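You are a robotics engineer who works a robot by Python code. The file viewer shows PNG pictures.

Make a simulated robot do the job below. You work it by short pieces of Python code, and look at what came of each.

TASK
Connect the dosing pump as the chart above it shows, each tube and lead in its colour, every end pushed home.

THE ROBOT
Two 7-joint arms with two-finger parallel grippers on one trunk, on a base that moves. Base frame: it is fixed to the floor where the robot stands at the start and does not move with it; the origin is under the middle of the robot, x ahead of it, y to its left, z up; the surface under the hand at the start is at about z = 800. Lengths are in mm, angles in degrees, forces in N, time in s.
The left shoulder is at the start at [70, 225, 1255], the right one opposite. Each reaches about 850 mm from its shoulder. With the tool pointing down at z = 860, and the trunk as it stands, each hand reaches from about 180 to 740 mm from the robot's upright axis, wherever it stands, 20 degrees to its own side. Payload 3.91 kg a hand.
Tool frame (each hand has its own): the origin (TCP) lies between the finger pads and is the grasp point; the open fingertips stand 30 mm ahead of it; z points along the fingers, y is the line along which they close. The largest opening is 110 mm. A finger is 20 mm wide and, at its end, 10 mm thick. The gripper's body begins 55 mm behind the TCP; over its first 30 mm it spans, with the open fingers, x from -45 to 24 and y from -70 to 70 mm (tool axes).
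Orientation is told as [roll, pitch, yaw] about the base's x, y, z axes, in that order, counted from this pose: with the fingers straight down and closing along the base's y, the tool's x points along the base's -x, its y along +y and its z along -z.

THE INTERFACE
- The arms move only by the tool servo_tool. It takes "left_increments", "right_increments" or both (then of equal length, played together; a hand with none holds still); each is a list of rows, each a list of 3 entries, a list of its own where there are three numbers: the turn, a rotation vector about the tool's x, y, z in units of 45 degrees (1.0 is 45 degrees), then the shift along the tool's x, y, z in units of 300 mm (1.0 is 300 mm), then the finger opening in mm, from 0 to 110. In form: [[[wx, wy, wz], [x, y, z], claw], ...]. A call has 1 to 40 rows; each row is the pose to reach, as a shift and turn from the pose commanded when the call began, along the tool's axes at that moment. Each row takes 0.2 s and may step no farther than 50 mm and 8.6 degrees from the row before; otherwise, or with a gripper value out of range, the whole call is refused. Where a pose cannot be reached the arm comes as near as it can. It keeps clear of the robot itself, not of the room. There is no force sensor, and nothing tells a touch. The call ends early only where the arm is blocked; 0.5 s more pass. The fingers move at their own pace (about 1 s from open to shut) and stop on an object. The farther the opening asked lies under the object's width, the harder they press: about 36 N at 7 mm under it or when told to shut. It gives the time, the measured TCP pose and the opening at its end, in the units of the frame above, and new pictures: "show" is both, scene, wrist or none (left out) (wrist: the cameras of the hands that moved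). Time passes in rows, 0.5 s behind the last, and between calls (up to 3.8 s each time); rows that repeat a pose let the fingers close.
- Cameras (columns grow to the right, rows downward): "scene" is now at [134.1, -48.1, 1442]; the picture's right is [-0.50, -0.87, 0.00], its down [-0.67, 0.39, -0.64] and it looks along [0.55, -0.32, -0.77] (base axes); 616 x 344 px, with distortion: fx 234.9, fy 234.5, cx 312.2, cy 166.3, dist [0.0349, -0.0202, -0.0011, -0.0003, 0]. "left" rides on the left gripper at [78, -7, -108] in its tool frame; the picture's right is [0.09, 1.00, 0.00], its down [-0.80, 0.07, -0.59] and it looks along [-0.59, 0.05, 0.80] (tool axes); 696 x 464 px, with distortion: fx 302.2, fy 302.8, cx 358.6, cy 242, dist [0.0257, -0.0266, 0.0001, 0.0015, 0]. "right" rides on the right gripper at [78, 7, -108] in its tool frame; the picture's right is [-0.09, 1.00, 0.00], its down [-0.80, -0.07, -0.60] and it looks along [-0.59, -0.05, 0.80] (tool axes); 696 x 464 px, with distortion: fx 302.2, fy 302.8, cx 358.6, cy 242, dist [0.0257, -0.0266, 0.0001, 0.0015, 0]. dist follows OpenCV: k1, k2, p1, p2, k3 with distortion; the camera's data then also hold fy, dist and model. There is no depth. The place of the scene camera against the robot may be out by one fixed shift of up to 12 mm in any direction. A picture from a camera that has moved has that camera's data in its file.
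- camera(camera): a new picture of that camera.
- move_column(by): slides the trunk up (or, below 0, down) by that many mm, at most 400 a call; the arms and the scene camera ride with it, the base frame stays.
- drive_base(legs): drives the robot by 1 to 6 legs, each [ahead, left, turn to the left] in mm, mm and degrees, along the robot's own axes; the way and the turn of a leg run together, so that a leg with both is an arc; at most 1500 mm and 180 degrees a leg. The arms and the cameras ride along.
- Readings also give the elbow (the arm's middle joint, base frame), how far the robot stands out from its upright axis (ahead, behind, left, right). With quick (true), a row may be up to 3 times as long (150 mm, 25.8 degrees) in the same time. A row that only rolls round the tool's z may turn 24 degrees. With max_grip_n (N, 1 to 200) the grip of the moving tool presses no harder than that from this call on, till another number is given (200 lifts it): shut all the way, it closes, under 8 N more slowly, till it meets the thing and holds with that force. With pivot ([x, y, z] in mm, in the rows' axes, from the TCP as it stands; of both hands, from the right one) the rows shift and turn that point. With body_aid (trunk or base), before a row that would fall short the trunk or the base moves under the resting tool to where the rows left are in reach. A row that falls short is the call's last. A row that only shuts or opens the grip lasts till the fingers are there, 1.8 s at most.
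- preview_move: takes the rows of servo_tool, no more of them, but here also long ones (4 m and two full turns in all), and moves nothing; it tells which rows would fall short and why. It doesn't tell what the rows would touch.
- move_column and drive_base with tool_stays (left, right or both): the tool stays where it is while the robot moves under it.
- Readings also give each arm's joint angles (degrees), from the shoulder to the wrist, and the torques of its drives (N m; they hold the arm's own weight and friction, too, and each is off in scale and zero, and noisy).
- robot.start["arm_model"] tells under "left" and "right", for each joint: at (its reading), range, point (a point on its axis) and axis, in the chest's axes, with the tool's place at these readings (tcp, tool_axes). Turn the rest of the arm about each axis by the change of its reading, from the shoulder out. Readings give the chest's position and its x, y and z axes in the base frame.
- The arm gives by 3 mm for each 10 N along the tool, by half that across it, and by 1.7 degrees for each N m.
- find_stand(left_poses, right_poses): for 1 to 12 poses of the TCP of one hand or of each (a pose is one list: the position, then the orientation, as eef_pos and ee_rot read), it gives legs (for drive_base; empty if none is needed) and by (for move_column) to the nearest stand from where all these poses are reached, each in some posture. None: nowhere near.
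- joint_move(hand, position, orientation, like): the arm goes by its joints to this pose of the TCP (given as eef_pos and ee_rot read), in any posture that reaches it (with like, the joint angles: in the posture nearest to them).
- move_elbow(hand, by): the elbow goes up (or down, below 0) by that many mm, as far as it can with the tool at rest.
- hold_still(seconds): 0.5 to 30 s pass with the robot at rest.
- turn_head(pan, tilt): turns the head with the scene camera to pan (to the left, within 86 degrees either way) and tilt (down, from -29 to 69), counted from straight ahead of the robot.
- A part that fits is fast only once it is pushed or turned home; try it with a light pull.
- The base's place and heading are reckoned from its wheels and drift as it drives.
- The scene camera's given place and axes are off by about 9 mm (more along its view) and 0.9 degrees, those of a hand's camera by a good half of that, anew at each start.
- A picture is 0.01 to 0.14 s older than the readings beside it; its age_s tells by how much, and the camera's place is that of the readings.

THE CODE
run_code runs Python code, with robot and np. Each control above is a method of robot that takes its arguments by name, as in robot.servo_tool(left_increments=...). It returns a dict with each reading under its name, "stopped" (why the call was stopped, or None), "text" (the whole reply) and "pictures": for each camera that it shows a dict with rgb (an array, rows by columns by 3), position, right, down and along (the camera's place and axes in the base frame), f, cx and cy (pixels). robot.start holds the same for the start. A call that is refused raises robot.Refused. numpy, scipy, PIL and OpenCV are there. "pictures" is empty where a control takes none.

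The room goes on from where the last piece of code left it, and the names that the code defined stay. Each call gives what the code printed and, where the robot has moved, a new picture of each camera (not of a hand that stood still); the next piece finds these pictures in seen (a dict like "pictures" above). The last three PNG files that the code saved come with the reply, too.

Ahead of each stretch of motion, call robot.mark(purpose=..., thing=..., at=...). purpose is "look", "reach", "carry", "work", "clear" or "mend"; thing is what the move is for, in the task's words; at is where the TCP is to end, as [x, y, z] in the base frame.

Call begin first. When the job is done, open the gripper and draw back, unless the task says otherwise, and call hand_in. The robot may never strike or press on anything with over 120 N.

Request:
begin()

```text
The code runs in /workdir/runs/start0.
time_s: 0.0
left_eef_pos: [370.9, 53.7, 1245.6]
left_ee_rot: [0.1, 0.1, 0.1]
left_width: 109.7
left_joint angles: [169.2, 14.9, -130.2, 113.6, -44.4, 63.9, -172.2]
left_joint torques: [8.78, 3.21, 2.76, -7.01, 0.01, 0.04, -0.01]
left_elbow: [138.5, 286.9, 1543.5]
right_eef_pos: [389.3, -335.7, 1188.0]
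right_ee_rot: [0.1, 0.1, 0.0]
right_width: 110.0
right_joint angles: [-5.2, 131.9, 21.7, 116.6, -79.8, 42.7, 130.9]
right_joint torques: [9.95, 5.14, 4.45, -4.47, -0.02, 0.07, 0.15]
right_elbow: [104.9, -443.7, 1458.2]
trunk travel left (down, up): [-750.0, 190.0]
robot x, y, heading: [0.5, 1.1, -0.0]
stands out: [441.0, 265.0, 356.0, 526.0]
chest position: [3.4, -1.8, 1254.5]
chest axes: [[1.0, 0.0, -0.0028], [0.0, 1.0, 0.0012], [0.0028, -0.0012, 1.0]]
head pan, tilt: [-30.0, 50.3]
at 0 s; pictures: scene, right, left
```

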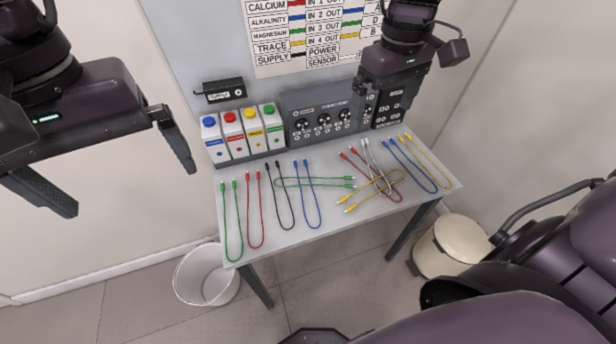

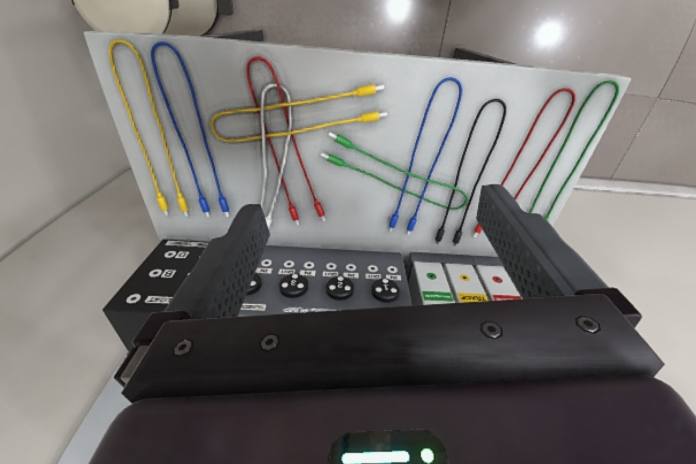

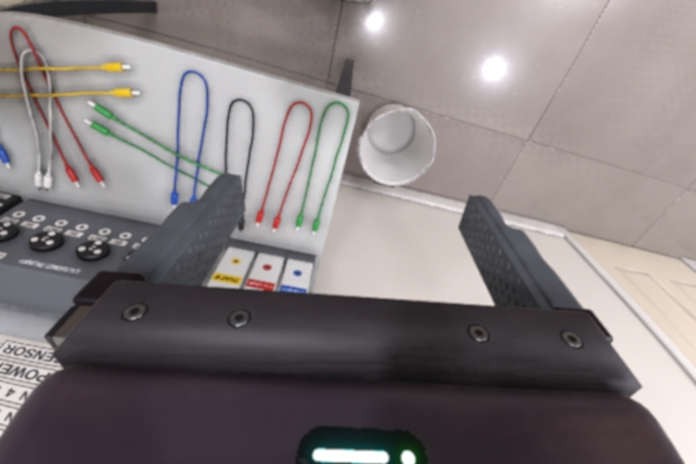

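```python
import cv2, json
from PIL import Image
print(robot.start.keys())
for k,v in robot.start['pictures'].items():
    print(k,{a:(b if a!='rgb' else b.shape) for a,b in v.items()})
def up(img,box,s,name,rot=False):
    x0,y0,x1,y1=box
    c=img[y0:y1,x0:x1]
    c=cv2.resize(c,None,fx=s,fy=s,interpolation=cv2.INTER_CUBIC)
    if rot: c=c[::-1,::-1]
    Image.fromarray(np.ascontiguousarray(c)).save(name)
P=robot.start['pictures']
up(P['scene']['rgb'],(180,0,480,280),4,'a.png')
up(P['right']['rgb'],(70,10,640,340),2.5,'b.png',rot=True)
print(json.dumps(robot.start['arm_model'],indent=0,default=str)[:4000])
print([a for a in dir(robot) if not a.startswith('_')])
import time
```

```text
dict_keys(['stopped', 'text', 'time_s', 'left_eef_pos', 'left_ee_rot', 'left_width', 'left_joint angles', 'left_joint torques', 'left_elbow', 'right_eef_pos', 'right_ee_rot', 'right_width', 'right_joint angles', 'right_joint torques', 'right_elbow', 'trunk travel left (down, up)', 'robot x, y, heading', 'stands out', 'chest position', 'chest axes', 'head pan, tilt', 'pictures', 'arm_model'])
scene {'position': array([ 134.1,  -48.1, 1442. ]), 'right': array([-5.006e-01, -8.657e-01,  3.000e-04]), 'down': array([-0.6679,  0.386 , -0.6364]), 'along': array([ 0.5507, -0.3188, -0.7714]), 'f': 234.9, 'cx': 312.2, 'cy': 166.3, 'fy': 234.5, 'dist': array([ 0.0349, -0.0202, -0.0011, -0.0003,  0.    ]), 'model': 'radial', 'age_s': 0.015, 'rgb': (344, 616, 3)}
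right {'position': array([ 309.2, -330.7, 1295.8]), 'right': array([8.880e-02, 9.961e-01, 8.000e-04]), 'down': array([ 0.8014, -0.072 ,  0.5937]), 'along': array([ 0.5915, -0.0521, -0.8046]), 'f': 302.2, 'cx': 358.6, 'cy': 242.0, 'fy': 302.8, 'dist': array([ 0.0257, -0.0266,  0.0001,  0.0015,  0.    ]), 'model': 'radial', 'age_s': 0.027, 'rgb': (464, 696, 3)}
left {'position': array([ 293.9,   47.1, 1354. ]), 'right': array([-8.840e-02,  9.961e-01,  3.000e-04]), 'down': array([0.8018, 0.0709, 0.5933]), 'along': array([ 0.5911,  0.0527, -0.805 ]), 'f': 302.2, 'cx': 358.6, 'cy': 242.0, 'fy': 302.8, 'dist': array([ 0.0257, -0.0266,  0.0001,  0.0015,  0.    ]), 'model': 'radial', 'age_s': 0.04, 'rgb': (464, 696, 3)}
{
"left": {
"at": [
169.16,
14.91,
-130.2,
113.56,
-44.36,
63.88,
-172.25
],
"range": [
[
-66.0,
170.0
],
[
-23.0,
147.0
],
[
-147.0,
147.0
],
[
2.0,
144.0
],
[
-84.0,
84.0
],
[
-115.0,
115.0
],
[
-172.0,
172.0
]
],
"point": [
[
66.5,
156.5,
0.2
],
[
66.5,
226.5,
0.1
],
[
82.6,
249.8,
85.5
],
[
133.6,
289.3,
286.4
],
[
297.1,
65.9,
215.7
],
[
364.0,
56.8,
183.0
],
[
364.2,
56.7,
128.0
]
],
"axis": [
[
0.0,
-1.0,
0.0012
],
[
-0.9827,
0.0002,
0.1853
],
[
-0.1791,
-0.2585,
-0.9493
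],
[
0.7198,
0.6233,
-0.3055
],
[
-0.4322,
0.0581,
-0.8999
],
[
0.1348,
0.9909,
-0.0008
],
[
-0.0045,
0.0014,
1.0
]
],
"slides": [
false,
false,
false,
false,
false,
false,
false
],
"tcp": [
364.8,
56.5,
-7.0
],
"tool_axes": [
[
-1.0,
-0.0001,
-0.0045
],
[
-0.0001,
1.0,
-0.0014
],
[
0.0045,
-0.0014,
-1.0
]
]
},
"right": {
"at": [
-5.24,
131.85,
21.66,
116.62,
-79.78,
42.67,
130.95
],
"range": [
[
-66.0,
170.0
],
[
-23.0,
147.0
],
[
-147.0,
147.0
],
[
2.0,
144.0
],
[
-84.0,
84.0
],
[
-115.0,
115.0
],
[
-172.0,
172.0
]
],
"point": [
[
66.5,
-153.5,
0.6
],
[
66.5,
-223.5,
0.7
],
[
71.8,
-290.4,
60.5
],
[
103.2,
-441.7,
204.1
],
[
347.3,
-295.0,
181.5
],
[
380.9,
-333.5,
126.5
],
[
381.1,
-333.5,
71.5
]
],
"axis": [
[
0.0,
-1.0,
0.0012
],
[
-0.9961,
0.0001,
0.0886
],
[
0.0591,
-0.7441,
0.6655
],
[
-0.3064,
0.621,
0.7215
],
[
0.4785,
-0.5547,
0.6806
],
[
0.7555,
0.6551,
0.0028
],
[
0.0046,
-0.0011,
-1.0
]
],
"slides": [
false,
false,
false,
false,
false,
false,
false
],
"tcp": [
381.8,
-333.7,
-63.5
],
"tool_axes": [
[
-1.0,
0.0004,
-0.0046
],
[
0.0004,
1.0,
-0.0011
],
[
0.0046,
-0.0011,
-1.0
]
]
}
}
['Refused', 'start']
at 0 s; pictures: a.png, b.png
```

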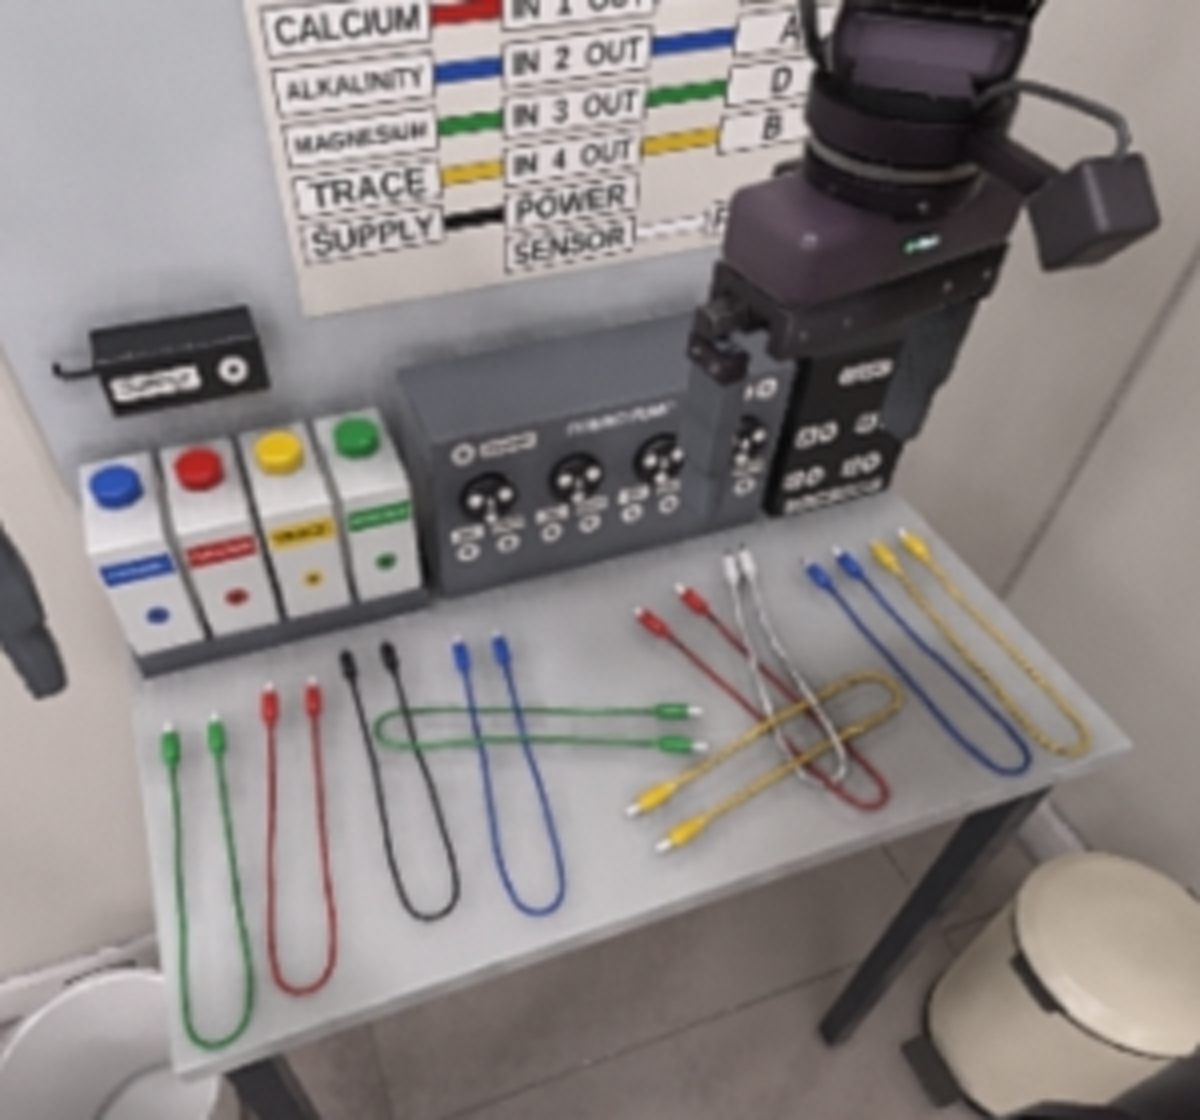

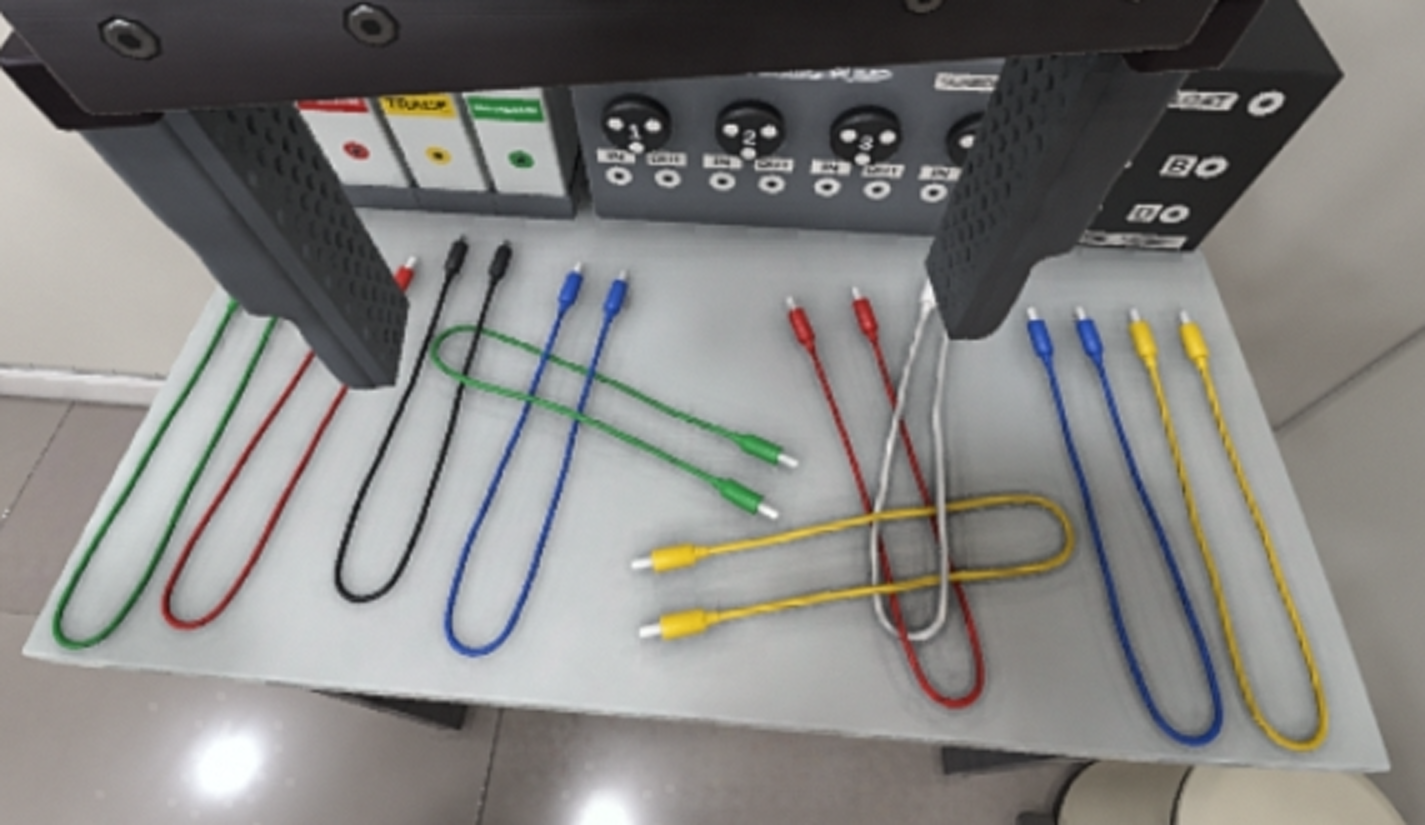

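```python
from scipy.spatial.transform import Rotation as Rot
np.set_printoptions(precision=1,suppress=True,linewidth=160)
def Kd(c):
    return np.array([[c['f'],0,c['cx']],[0,c['fy'],c['cy']],[0,0,1.]]),np.array(c['dist'],float)
def Rc(c):
    M=np.stack([c['right'],c['down'],c['along']],1)
    u,s,vt=np.linalg.svd(M); return u@vt
def ray(c,uv):
    K,d=Kd(c)
    n=cv2.undistortPointsIter(np.array([[uv]],float),K,d,None,None,(cv2.TERM_CRITERIA_COUNT|cv2.TERM_CRITERIA_EPS,50,1e-9))[0,0]
    v=Rc(c)@np.array([n[0],n[1],1.]); return np.array(c['position'],float),v/np.linalg.norm(v)
def proj(c,X):
    K,d=Kd(c); X=np.atleast_2d(np.array(X,float))
    Y=(X-c['position'])@Rc(c)
    p,_=cv2.projectPoints(Y.reshape(-1,1,3),np.zeros(3),np.zeros(3),K,d)
    return p[:,0,:]
def onz(c,uv,z):
    o,v=ray(c,uv); return o+v*(z-o[2])/v[2]
def onplane(c,uv,p,n):
    o,v=ray(c,uv); return o+v*np.dot(np.array(p)-o,n)/np.dot(v,n)
def tri(obs):
    A=np.zeros((3,3));b=np.zeros(3);rs=[]
    for c,uv in obs:
        o,v=ray(c,uv);M=np.eye(3)-np.outer(v,v);A+=M;b+=M@o;rs.append((o,M))
    X=np.linalg.solve(A,b)
    return X,np.array([np.linalg.norm(M@(X-o)) for o,M in rs])
def view(img,box,s,name,rot=False,step=20):
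    x0,y0,x1,y1=box
    c=cv2.resize(img[y0:y1,x0:x1],None,fx=s,fy=s,interpolation=cv2.INTER_CUBIC).copy()
    for x in range((x0//step+1)*step,x1,step):
        X=int((x-x0+.5)*s); cv2.line(c,(X,0),(X,8),(255,0,255),1); cv2.putText(c,str(x),(X-12,20),0,0.4,(255,0,255),1)
    for y in range((y0//step+1)*step,y1,step):
        Y=int((y-y0+.5)*s); cv2.line(c,(0,Y),(8,Y),(255,0,255),1); cv2.putText(c,str(y),(10,Y+4),0,0.4,(255,0,255),1)
    Image.fromarray(c).save(name)
S0,R0,L0=P['scene'],P['right'],P['left']
sa=lambda x,y:(180+(x+.5)/4-.5,(y+.5)/4-.5)
rb=lambda x,y:(640-(x+.5)/2.5-.5,340-(y+.5)/2.5-.5)
for n,o in dict(
 FL=[(S0,sa(178,1075)),(R0,rb(22,652)),(L0,(359,99))],
 FR=[(S0,sa(1131,742)),(R0,rb(1390,770))],
 y1=[(S0,sa(684,833)),(R0,rb(683,624)),(L0,(113,67))],
 y2=[(S0,sa(652,797)),(R0,rb(673,558)),(L0,(122,93))],
 bl=[(S0,sa(462,660)),(R0,rb(570,290)),(L0,(175,198))],
 trace=[(S0,sa(313,578)),(R0,rb(437,155)),(L0,(235,261))],
 calc=[(S0,sa(236,597)),(R0,rb(356,150)),(L0,(267,267))],
 in1=[(S0,sa(467,551)),(R0,rb(619,176)),(L0,(126,236))],
 in3=[(S0,sa(631,512)),(R0,rb(827,186))],
 D=[(S0,sa(872,462)),(R0,rb(1174,214))],
).items():
    print(n,*tri(o))
view(L0['rgb'],(0,0,400,310),3.5,'a.png')
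```

```text
FL [408.5  56.7 801. ] [0.8 5.2 5.5]
FR [ 282.9 -731.   768.5] [1.7 1.7]
y1 [ 388.2 -328.2  813.3] [4.4 5.3 2.2]
y2 [ 424.6 -324.4  816.6] [4.2 4.4 2.1]
bl [ 594.8 -260.4  852.4] [12.9  8.3  8.6]
trace [ 711.5 -169.5  880.5] [2.  1.4 1. ]
calc [ 725.4 -107.2  877.1] [1.6 1.2 0.9]
in1 [ 619.3 -296.   942.8] [24.  11.9 13.9]
in3 [ 657.2 -454.1  874.1] [4.4 4.4]
D [ 615.8 -706.4  860.3] [7.7 7.7]
at 0 s; pictures: a.png
```

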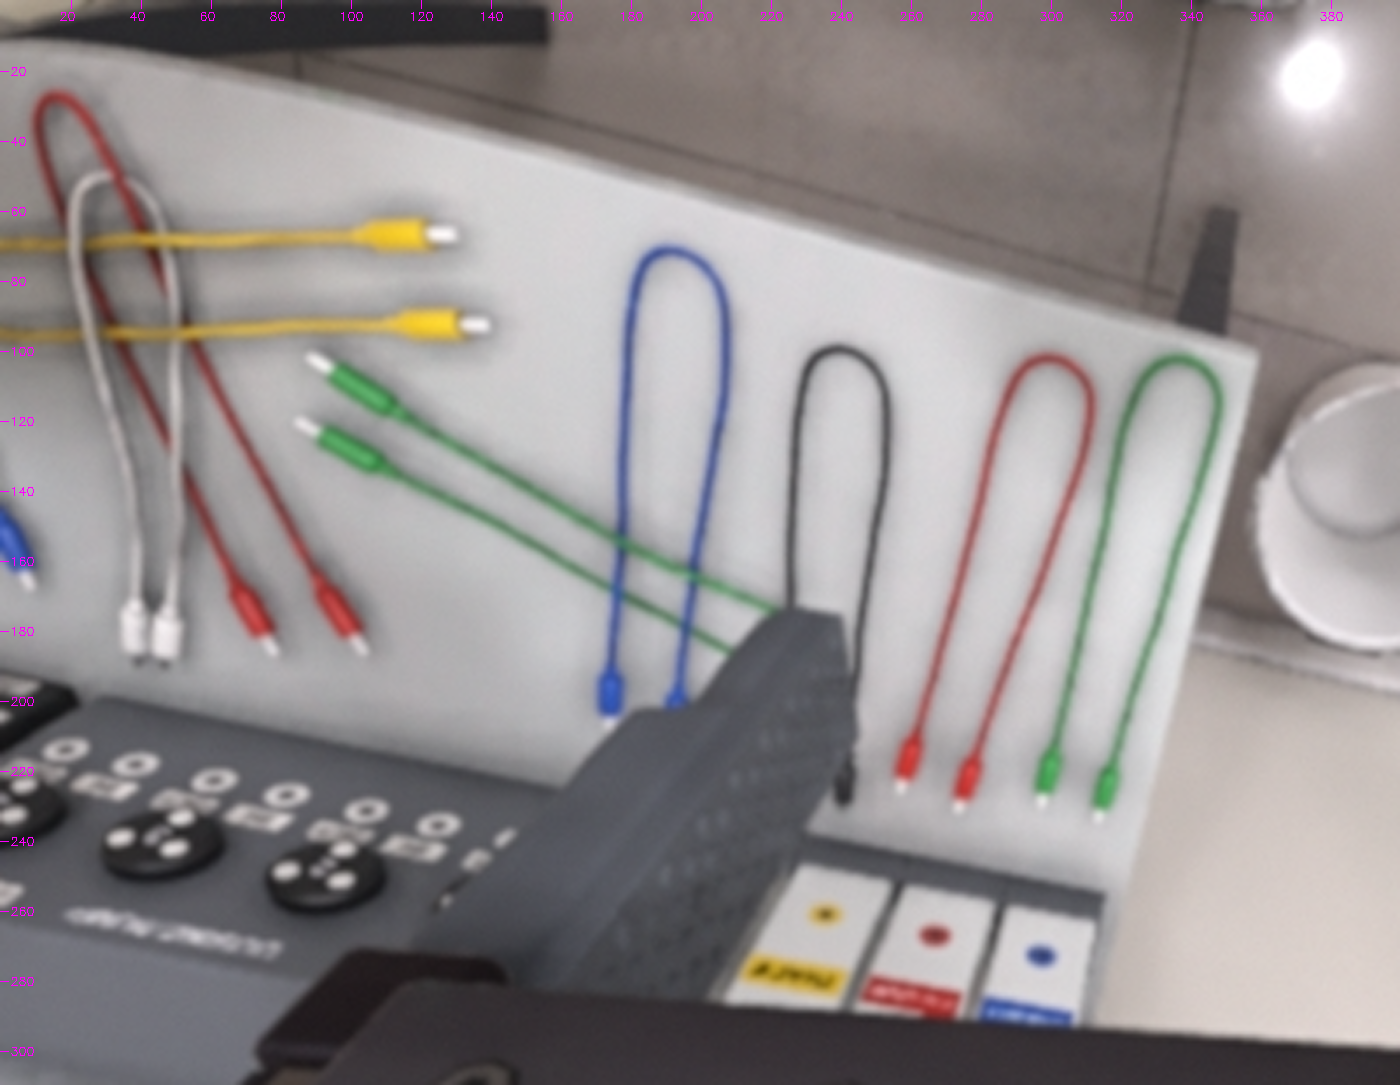

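```python
def rect(c,o,ex,ey,w,h,s):
    # image of plane: pixel (i,j) -> o+ex*i/s+ey*j/s
    I,J=np.meshgrid(np.arange(int(w*s)),np.arange(int(h*s)))
    X=np.array(o,float)+I[...,None]/s*np.array(ex,float)+J[...,None]/s*np.array(ey,float)
    Y=(X-c['position'])@Rc(c)
    x=Y[...,0]/Y[...,2];y=Y[...,1]/Y[...,2];r2=x*x+y*y
    k1,k2,p1,p2,k3=c['dist']
    f=1+k1*r2+k2*r2*r2
    u=c['f']*(x*f+2*p1*x*y+p2*(r2+2*x*x))+c['cx'];v=c['fy']*(y*f+p1*(r2+2*y*y)+2*p2*x*y)+c['cy']
    bad=(Y[...,2]<=0)|(r2>3.0);u[bad]=-10
    return cv2.remap(c['rgb'],u.astype('f4'),v.astype('f4'),cv2.INTER_CUBIC)
def top(c,x0,x1,y0,y1,z,s,name,step=50):
    im=rect(c,[x1,y1,z],[0,-1,0],[-1,0,0],y1-y0,x1-x0,s).copy()
    for x in range(int(np.ceil(x0/step))*step,int(x1),step):
        cv2.putText(im,str(x),(10,int((x1-x)*s)+4),0,0.45,(255,0,255),1)
        for y in range(int(np.ceil(y0/step))*step,int(y1),step):
            cv2.drawMarker(im,(int((y1-y)*s),int((x1-x)*s)),(255,0,255),0,7,1)
    for y in range(int(np.ceil(y0/step))*step,int(y1),step):
        cv2.putText(im,str(y),(int((y1-y)*s)-15,14),0,0.45,(255,0,255),1)
    Image.fromarray(im).save(name)
top(R0,240,800,-800,100,804,1.6,'a.png')
top(S0,240,800,-800,100,804,1.6,'b.png')
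top(L0,240,800,-800,100,804,1.6,'c.png')
```

```text
at 0 s; pictures: a.png, b.png, c.png
```

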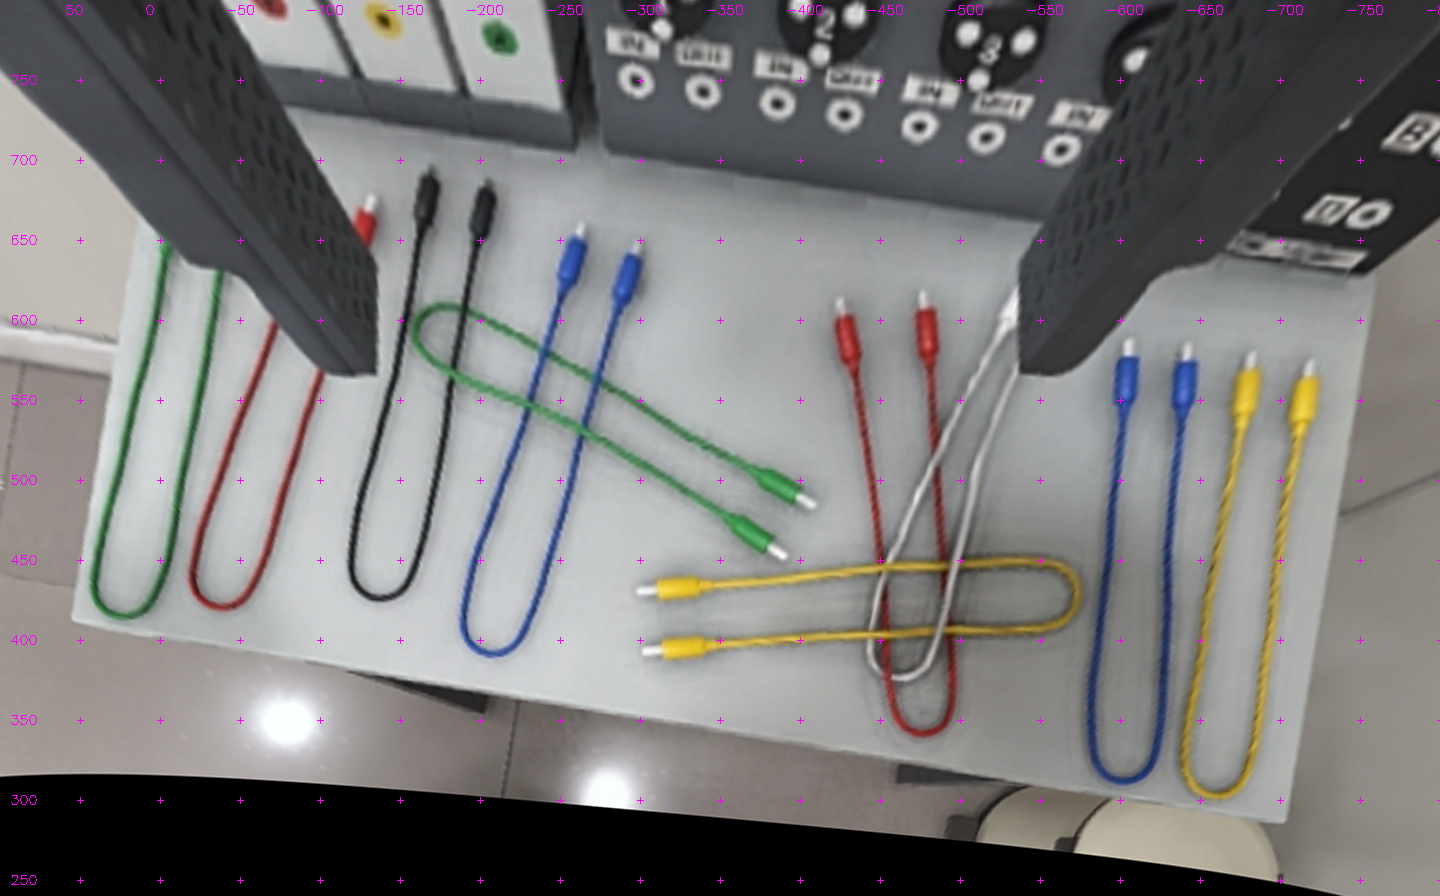

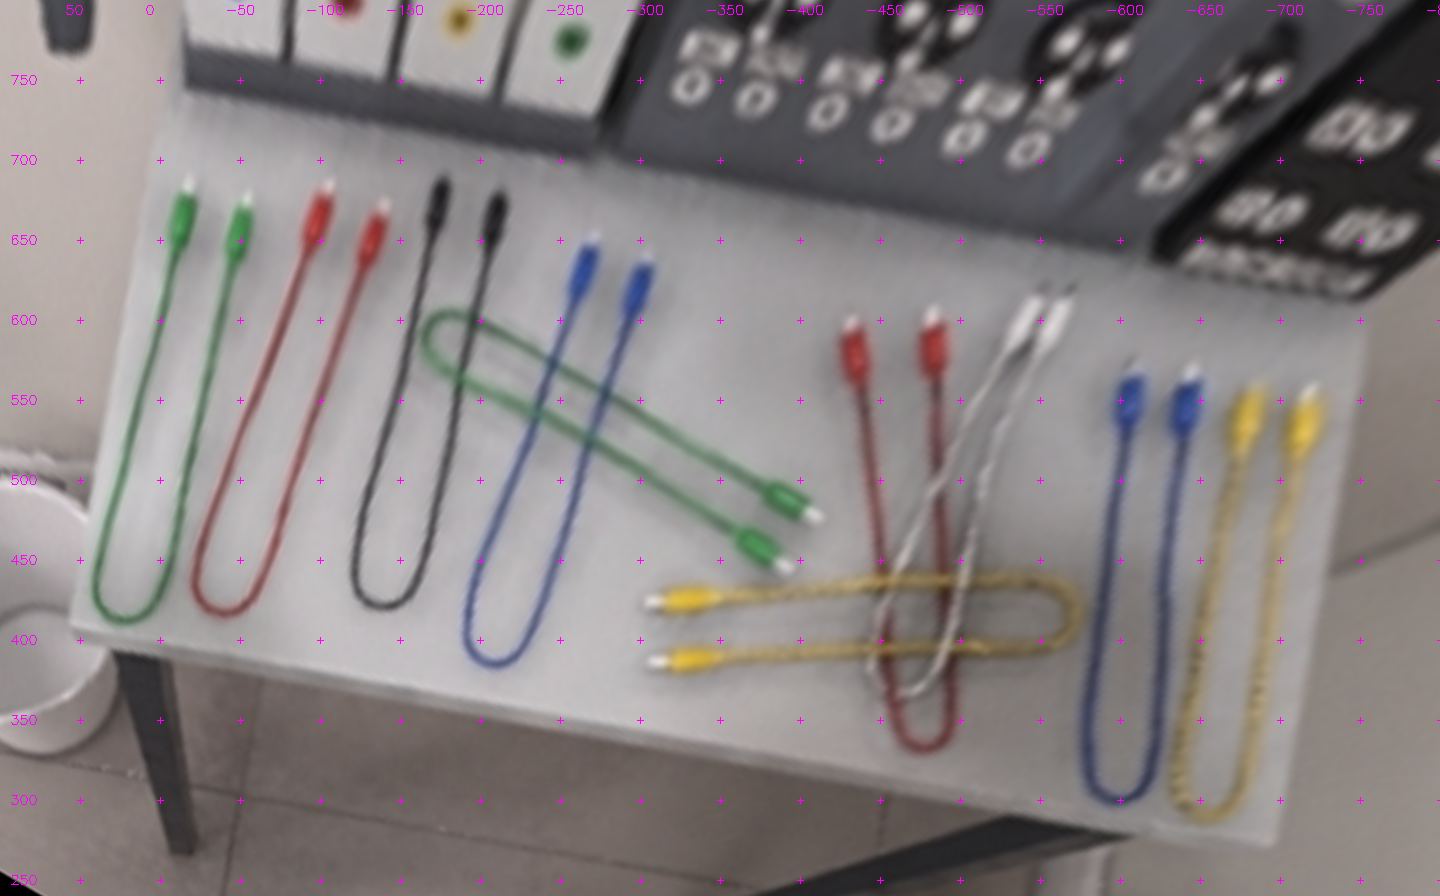

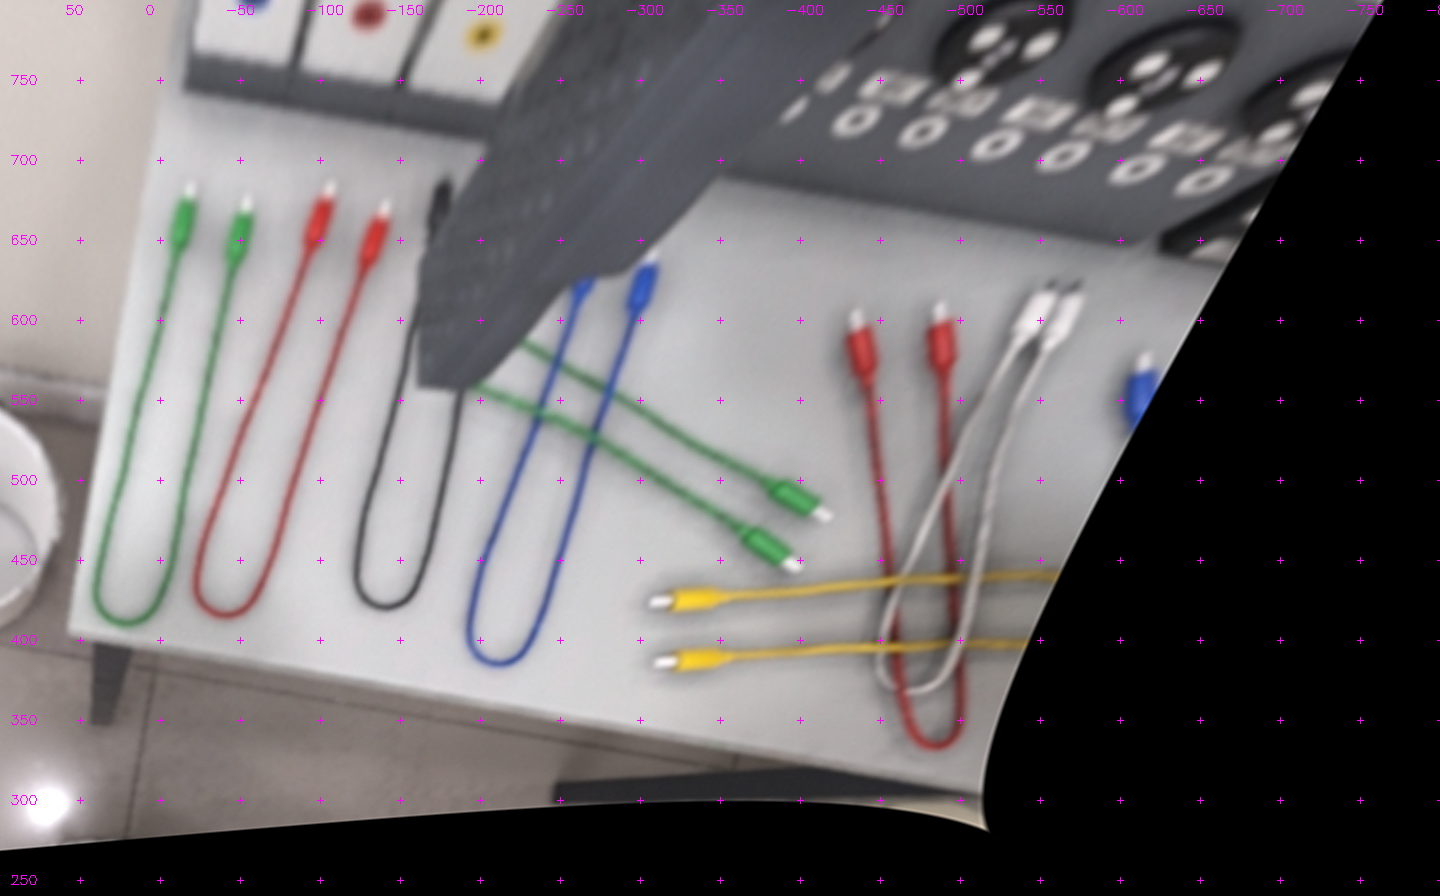

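```python
top(S0,-600,1300,-2000,700,0,0.5,'a.png',200)
top(R0,-600,1300,-2000,700,0,0.5,'b.png',200)
view(S0['rgb'],(0,0,616,344),2.3,'c.png',step=40)
```

```text
at 0 s; pictures: a.png, b.png, c.png
```

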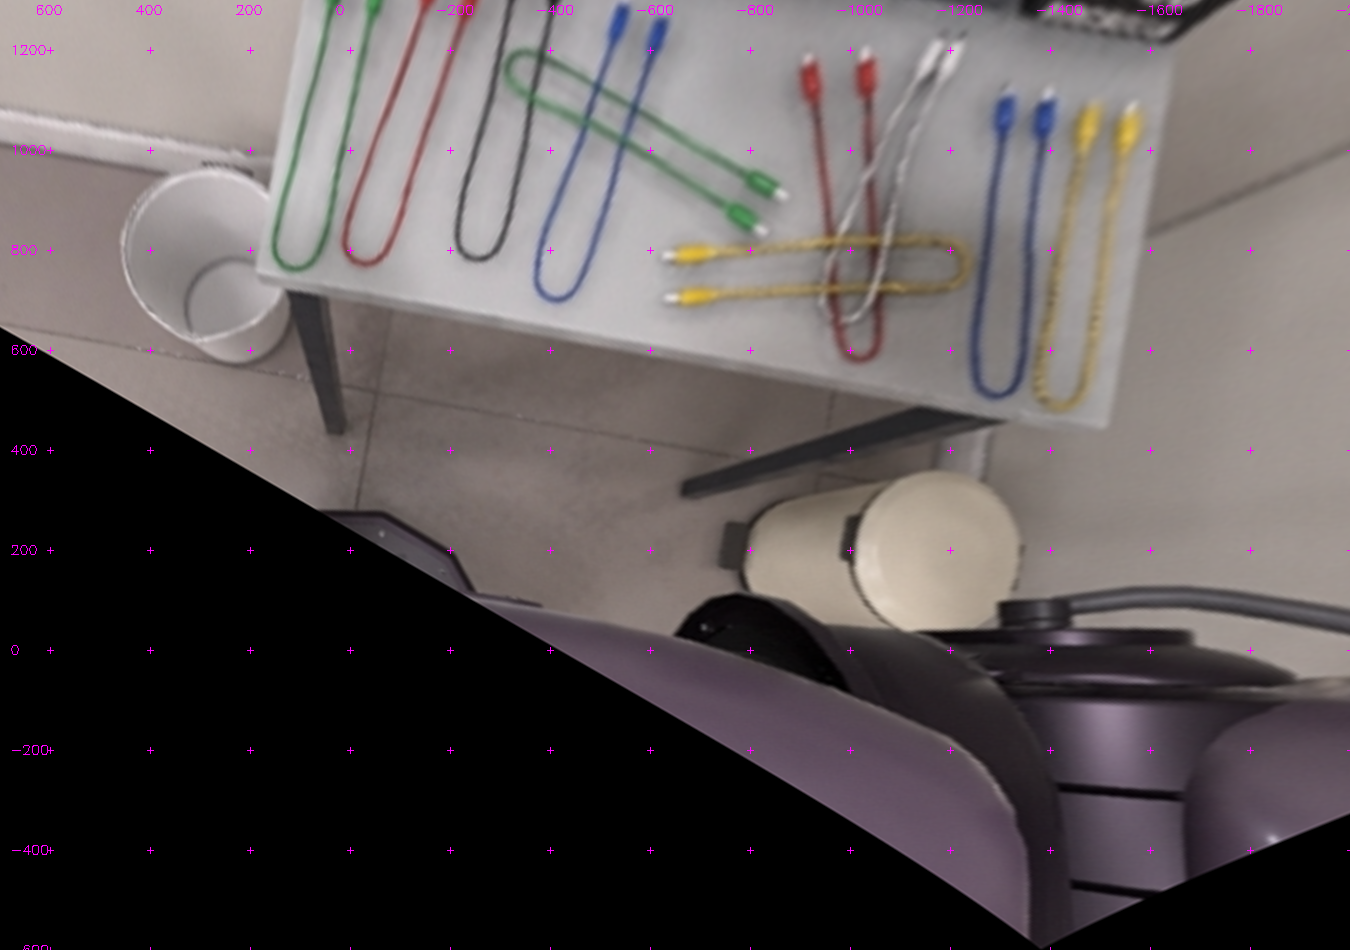

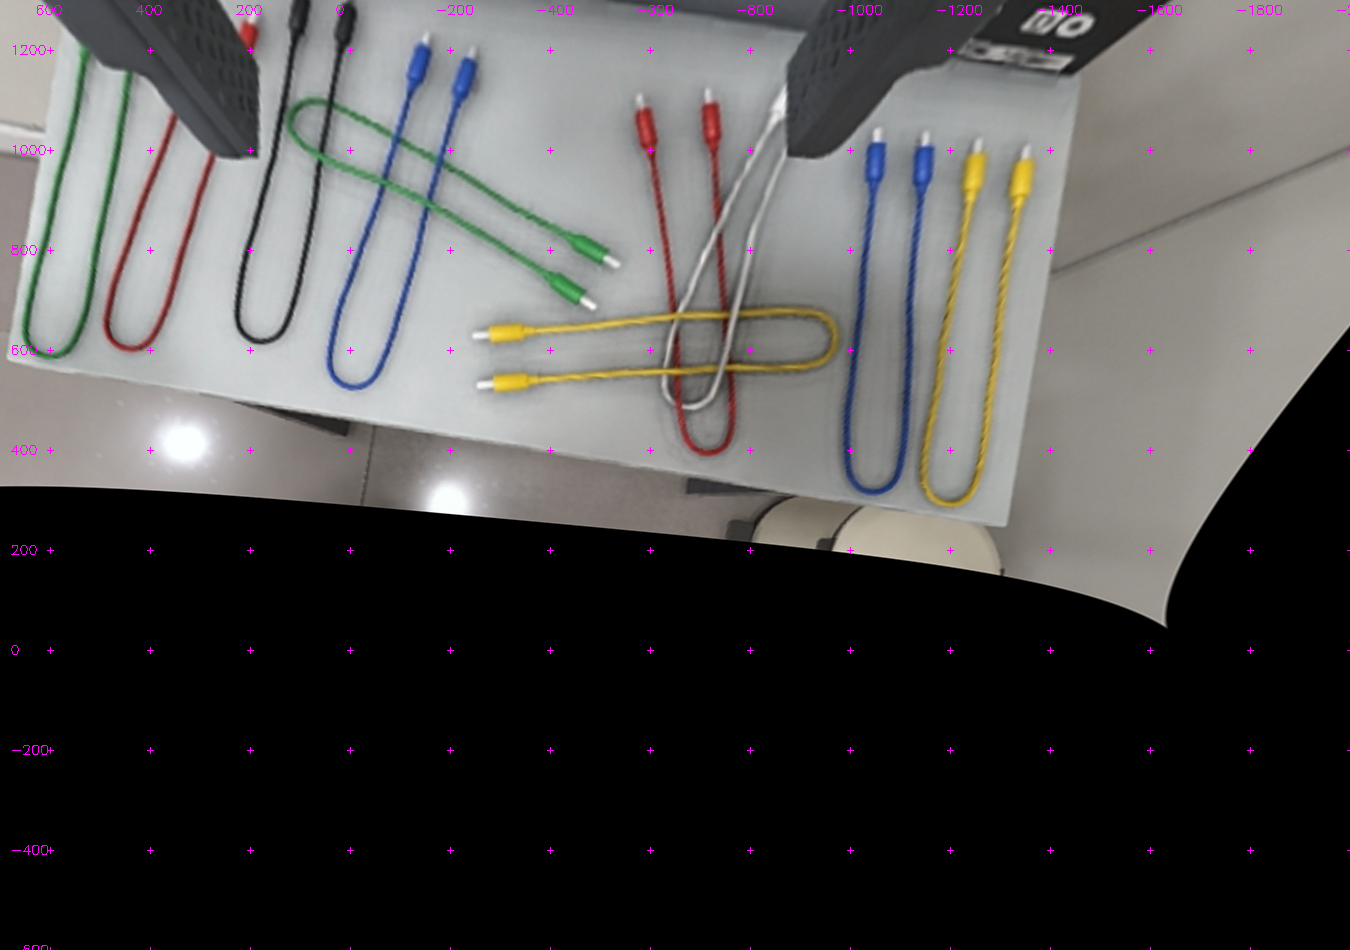

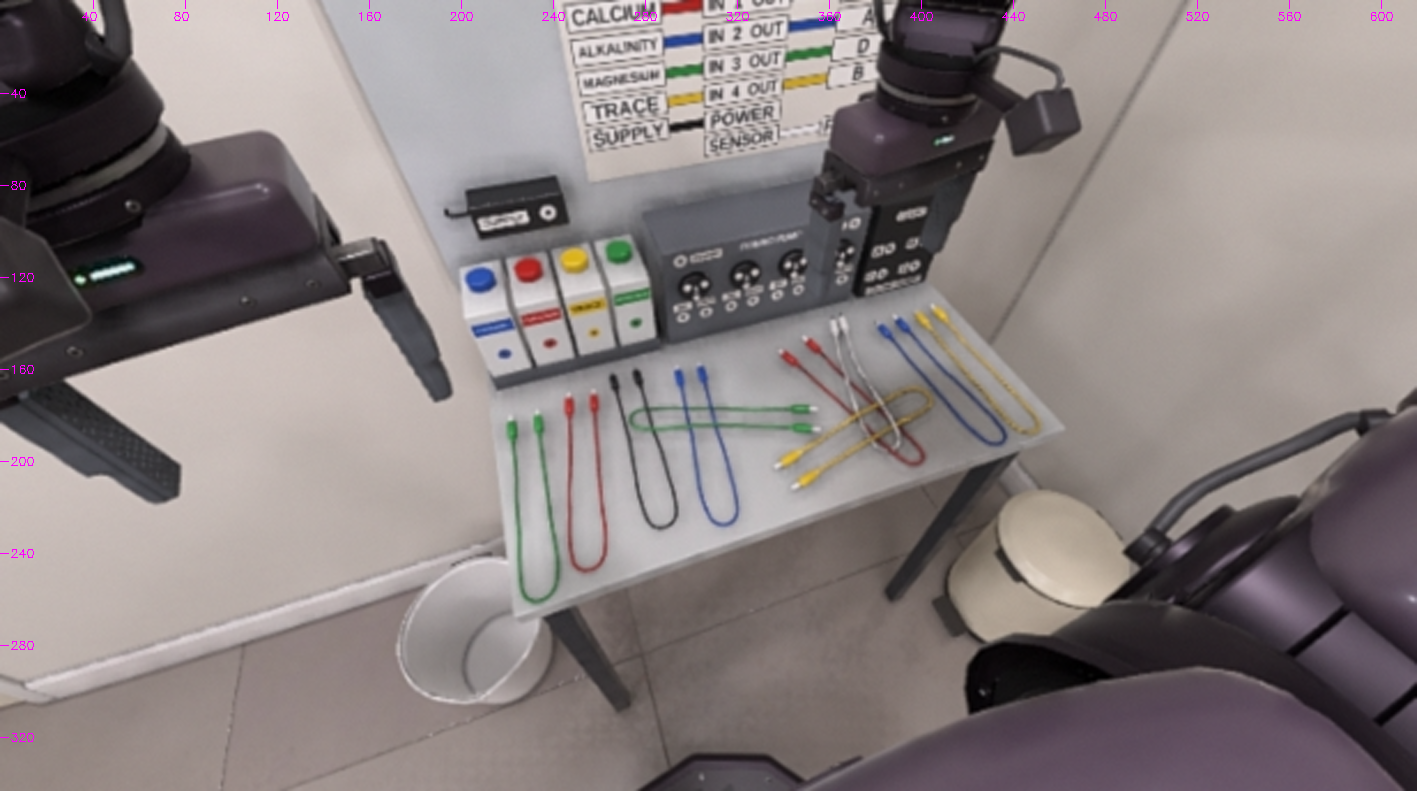

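```python
AM=robot.start['arm_model']
def rv(a,t):
    a=np.array(a,float);a/=np.linalg.norm(a)
    Kx=np.array([[0,-a[2],a[1]],[a[2],0,-a[0]],[-a[1],a[0],0]])
    return np.eye(3)+np.sin(t)*Kx+(1-np.cos(t))*Kx@Kx
def fk(h,q,full=False):
    m=AM[h];R=np.eye(3);t=np.zeros(3);ax=[];pt=[]
    for i in range(7):
        a=np.array(m['axis'][i]);p=np.array(m['point'][i])
        ax.append(R@a);pt.append(R@p+t)
        Ri=rv(a,np.radians(q[i]-m['at'][i]))
        t=R@(p-Ri@p)+t;R=R@Ri
    p=R@np.array(m['tcp'])+t;Rt=R@np.array(m['tool_axes']).T
    return (p,Rt,np.array(ax),np.array(pt)) if full else (p,Rt)
RD=np.diag([-1.,1,-1])
def rpy2R(r): return Rot.from_euler('xyz',r,degrees=True).as_matrix()@RD
def R2rpy(R): return Rot.from_matrix(R@RD).as_euler('xyz',degrees=True)
def Rz(d): return rv([0,0,1],np.radians(d))
def toolR(head,tilt,roll=0,flip=False):
    R=Rz(head)@rv([1,0,0],np.radians(roll))@rv([0,1,0],np.radians(-tilt))@RD
    return R@Rz(180) if flip else R
def ik(h,p,R,q,it=60,cen=0.3):
    rg=np.array(AM[h]['range']);mid=rg.mean(1);half=(rg[:,1]-rg[:,0])/2;q=np.array(q,float)
    for k in range(it):
        pp,RR,ax,pt=fk(h,q,True)
        e=np.r_[(p-pp)/300,Rot.from_matrix(R@RR.T).as_rotvec()]
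        J=np.vstack([np.cross(ax,pp-pt).T/300,ax.T])
        Ji=J.T@np.linalg.inv(J@J.T+1e-3*np.eye(6))
        g=-((q-mid)/half)**7*cen*(k<it-8)
        dq=Ji@e+(np.eye(7)-np.linalg.pinv(J)@J)@g
        dq*=min(1,0.35/max(1e-9,np.abs(dq).max()))
        q=np.clip(q+np.degrees(dq),rg[:,0],rg[:,1])
    pp,RR,ax,pt=fk(h,q,True)
    err=np.linalg.norm(p-pp)+300*np.linalg.norm(Rot.from_matrix(R@RR.T).as_rotvec())
    return q,err,np.min(np.minimum(q-rg[:,0],rg[:,1]-q)),pt[3]
print(toolR(0,32))
rng=np.random.default_rng(0)
def best(h,p,R,n=6):
    rg=np.array(AM[h]['range']);out=[]
    for k in range(n):
        q0=AM[h]['at'] if k==0 else rg[:,0]+rng.random(7)*(rg[:,1]-rg[:,0])
        r=ik(h,np.array(p,float),R,q0,40)
        if r[1]<2: out.append(r)
    return sorted(out,key=lambda r:-r[2])
t0=time.time()
for h in('left','right'):
  sg=1 if h=='left' else -1
  for y in (350,150,0,-150):
    o=best(h,[700,sg*y,880-1254],toolR(0,32),10)
    print(h,y,[(np.round(r[0]).astype(int).tolist(),round(r[2])) for r in o[:1]+o[-1:]], o[0][3] if o else None)
print(time.time()-t0)
```

```text
[[-0.8  0.   0.5]
 [ 0.   1.   0. ]
 [-0.5  0.  -0.8]]
left 350 [([41, 27, -15, 55, -45, -48, 48], 39), ([77, -16, 97, 54, 48, -23, -122], 7)] [ 257.4  359.  -190.6]
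left 150 [([33, -3, -10, 65, 8, -66, 3], 20), ([33, -10, -4, 64, 22, -64, -16], 13)] [ 244.7  205.5 -241.2]
left 0 [([59, 0, -57, 42, -38, -52, 86], 23), ([72, -2, -85, 37, -49, -32, 114], 21)] [ 329.8  208.7 -144. ]
left -150 [] None
right 350 [([70, 42, -84, 55, -43, -12, 96], 41), ([44, -9, 34, 59, 29, -61, -59], 14)] [ 289.2 -410.   -76.4]
right 150 [([71, 24, -86, 58, -48, -27, 112], 36), ([33, -11, -2, 63, 25, -63, -20], 12)] [ 335.4 -325.   -87.3]
right 0 [([56, 0, -53, 44, -35, -54, 80], 23), ([41, -17, -20, 47, 26, -59, 1], 6)] [ 323.5 -207.2 -154.2]
right -150 [] None
3.4793477058410645
at 0 s; pictures: none, as the robot has not moved
```

```python
seeds=[[60,35,-70,70,-40,-20,90],[35,10,-20,70,-10,-55,20],[60,60,-70,90,-50,20,120]]
def marg(h,p,R):
    b=-99;bq=None
    for s in seeds:
        r=ik(h,np.array(p,float),R,s,35)
        if r[1]<2 and r[2]>b: b=r[2];bq=r[0]
    return b,bq
for cz in(1254,1170):
  for D in (330,380):
    print('chest',cz,'D',D)
    for name,x,z in(('sock',D+315,875),('sup',D+350,1060),('mid',D+180,832),('front',D+50,832)):
        print('  ',name,[round(marg('left',[x,y,z-cz],toolR(0,32))[0]) for y in(360,250,150,50,-50,-100,-150,-200,-250)])
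    for h in('left','right'):
        print('  ',h,'yaw',[ (hd,round(marg(h,[D+100,0,832-cz],toolR(hd,32))[0])) for hd in(-135,-110,-70,-35,35,70,105,135)])
```

```text
chest 1254 D 330
   sock [40, 37, 33, 34, 22, 13, 1, -99, -99]
   sup [24, 23, 21, 18, 12, 7, -99, -99, -99]
   mid [44, 40, 40, 38, 33, 25, 16, 6, -99]
   front [26, 18, 20, 28, 29, 28, 21, 12, 3]
   left yaw [(-135, 23), (-110, 30), (-70, 41), (-35, 37), (35, 15), (70, 2), (105, -99), (135, -99)]
   right yaw [(-135, -99), (-110, -99), (-70, 2), (-35, 15), (35, 37), (70, 41), (105, 31), (135, 23)]
chest 1254 D 380
   sock [40, 38, 36, 32, 14, 0, -99, -99, -99]
   sup [33, 28, 22, 17, 10, 1, -99, -99, -99]
   mid [50, 45, 39, 39, 30, 21, 12, 0, -99]
   front [30, 25, 28, 36, 34, 29, 20, 11, 0]
   left yaw [(-135, 22), (-110, 29), (-70, 40), (-35, 43), (35, 19), (70, 6), (105, -99), (135, -99)]
   right yaw [(-135, -99), (-110, -99), (-70, 6), (-35, 19), (35, 43), (70, 40), (105, 30), (135, 22)]
chest 1170 D 330
   sock [31, 27, 26, 23, 22, 14, 4, -99, -99]
   sup [14, 14, 14, 15, 7, 4, -99, -99, -99]
   mid [35, 29, 29, 29, 27, 22, 14, 6, -99]
   front [12, 7, 7, 18, 17, 16, 16, 12, 3]
   left yaw [(-135, 22), (-110, 26), (-70, 31), (-35, 23), (35, 3), (70, -99), (105, -99), (135, -99)]
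   right yaw [(-135, -99), (-110, -99), (-70, -99), (-35, 4), (35, 23), (70, 31), (105, 27), (135, 22)]
chest 1170 D 380
   sock [36, 30, 26, 23, 17, 7, -99, -99, -99]
   sup [23, 21, 20, 14, 8, -99, -99, -99, -99]
   mid [37, 29, 31, 32, 26, 19, 12, 3, -99]
   front [20, 16, 15, 23, 21, 20, 20, 10, 1]
   left yaw [(-135, 21), (-110, 26), (-70, 31), (-35, 26), (35, 7), (70, -99), (105, -99), (135, -99)]
   right yaw [(-135, -99), (-110, -99), (-70, -99), (-35, 8), (35, 26), (70, 32), (105, 27), (135, 21)]
at 0 s; pictures: none, as the robot has not moved
```

```python
seeds=[[60,35,-70,70,-40,-20,90],[35,10,-20,70,-10,-55,20],[60,60,-70,90,-50,20,120],[20,10,10,90,30,-60,-60],[0,20,0,100,0,-80,120],[0,20,0,100,0,-80,-120]]
cz=1254
for tilt in(25,32):
  for y in(50,-50,-150,-250,-350):
    for x in(450,530):
        b,q=marg('right',[x,y,832-cz],toolR(-110,tilt))
        print('tilt',tilt,'right green',x,y,round(b),None if q is None else np.round(q))
for y in(-50,0,50,150,250):
    b,q=marg('left',[400,y,832-cz],toolR(103,32)); print('left yellow',y,round(b),None if q is None else np.round(q))
for y in(-400,-500,-600,-650):
    b,q=marg('right',[645,y,875-cz],toolR(0,32)); print('right sock',y,round(b),None if q is None else np.round(q))
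```

```text
tilt 25 right green 450 50 1 [  33.  -15.  -53.   57.   22. -114.  137.]
tilt 25 right green 530 50 -99 None
tilt 25 right green 450 -50 -99 None
tilt 25 right green 530 -50 6 [  47.  -16.  -54.   31.   68. -109.   83.]
tilt 25 right green 450 -150 -99 None
tilt 25 right green 530 -150 4 [  30.    3.  -29.   68.   -4. -111.  136.]
tilt 25 right green 450 -250 1 [  11.   16.  -21.   93.   -2. -114.  128.]
tilt 25 right green 530 -250 6 [  26.   12.  -22.   74.   -3. -109.  126.]
tilt 25 right green 450 -350 6 [   8.   23.  -12.   93.    6. -109.  111.]
tilt 25 right green 530 -350 10 [  24.   19.  -17.   74.    7. -105.  109.]
tilt 32 right green 450 50 -99 None
tilt 32 right green 530 50 -99 None
tilt 32 right green 450 -50 -99 None
tilt 32 right green 530 -50 6 [  59.  -17.  -25.   12.  -63. -101. -161.]
tilt 32 right green 450 -150 -99 None
tilt 32 right green 530 -150 2 [  34.    3.  -37.   62.    1. -113.  134.]
tilt 32 right green 450 -250 -99 None
tilt 32 right green 530 -250 4 [  30.   13.  -31.   69.    2. -111.  126.]
tilt 32 right green 450 -350 4 [  10.   24.  -14.   91.   -8. -111.  125.]
tilt 32 right green 530 -350 8 [  26.   20.  -19.   70.   -9. -107.  125.]
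left yellow -50 -99 None
left yellow 0 -99 None
left yellow 50 -99 None
left yellow 150 -99 None
left yellow 250 -99 None
right sock -400 42 [ 63.  55. -78.  69. -42. -14.  93.]
right sock -500 42 [ 64.  56. -78.  53. -42.  -1.  83.]
right sock -600 29 [ 52.  23.  49.  31.   1. -62. -54.]
right sock -650 -99 None
at 0 s; pictures: none, as the robot has not moved
```

```python
LOG=[]
def keep(r,tag=''):
    global ST
    ST=r; LOG.append((tag,r)); return r
robot.mark(purpose="reach",thing="dosing pump",at=[370,-530,1188])
r=keep(robot.drive_base(legs=[[37,-140,-9.6]]),'drive1'); print(r['text'])
robot.mark(purpose="look",thing="chart",at=list(map(float,r['right_eef_pos'])))
r=keep(robot.turn_head(pan=-8,tilt=39),'head'); 
S1=r['pictures']['scene']
view(S1['rgb'],(150,0,510,344),3.5,'a.png')
```

```text
time_s: 1.9
left_eef_pos: [400.2, -157.2, 1245.5]
left_ee_rot: [0.2, 0.2, -10.0]
left_width: 109.7
left_joint angles: [169.1, 14.7, -130.2, 113.4, -44.4, 64.0, -172.3]
left_joint torques: [9.19, 3.95, 2.16, -6.71, -0.1, 0.02, -0.05]
left_elbow: [211.2, 115.0, 1542.0]
right_eef_pos: [348.6, -545.5, 1186.8]
right_ee_rot: [0.3, 0.2, -10.0]
right_width: 110.0
right_joint angles: [-5.3, 131.8, 21.6, 116.5, -79.8, 42.7, 130.8]
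right_joint torques: [10.45, 5.25, 5.04, -4.01, -0.01, 0.17, 0.15]
right_elbow: [53.4, -596.1, 1460.2]
trunk travel left (down, up): [-750.0, 190.0]
robot x, y, heading: [22.3, -142.1, -9.5]
stands out: [442.0, 265.0, 353.0, 529.0]
chest position: [27.5, -147.8, 1255.8]
chest axes: [[0.985, -0.1727, -0.0031], [0.1727, 0.985, 0.0029], [0.0025, -0.0034, 1.0]]
head pan, tilt: [-30.0, 50.3]
at 3 s; pictures: scene, right, left, a.png
```

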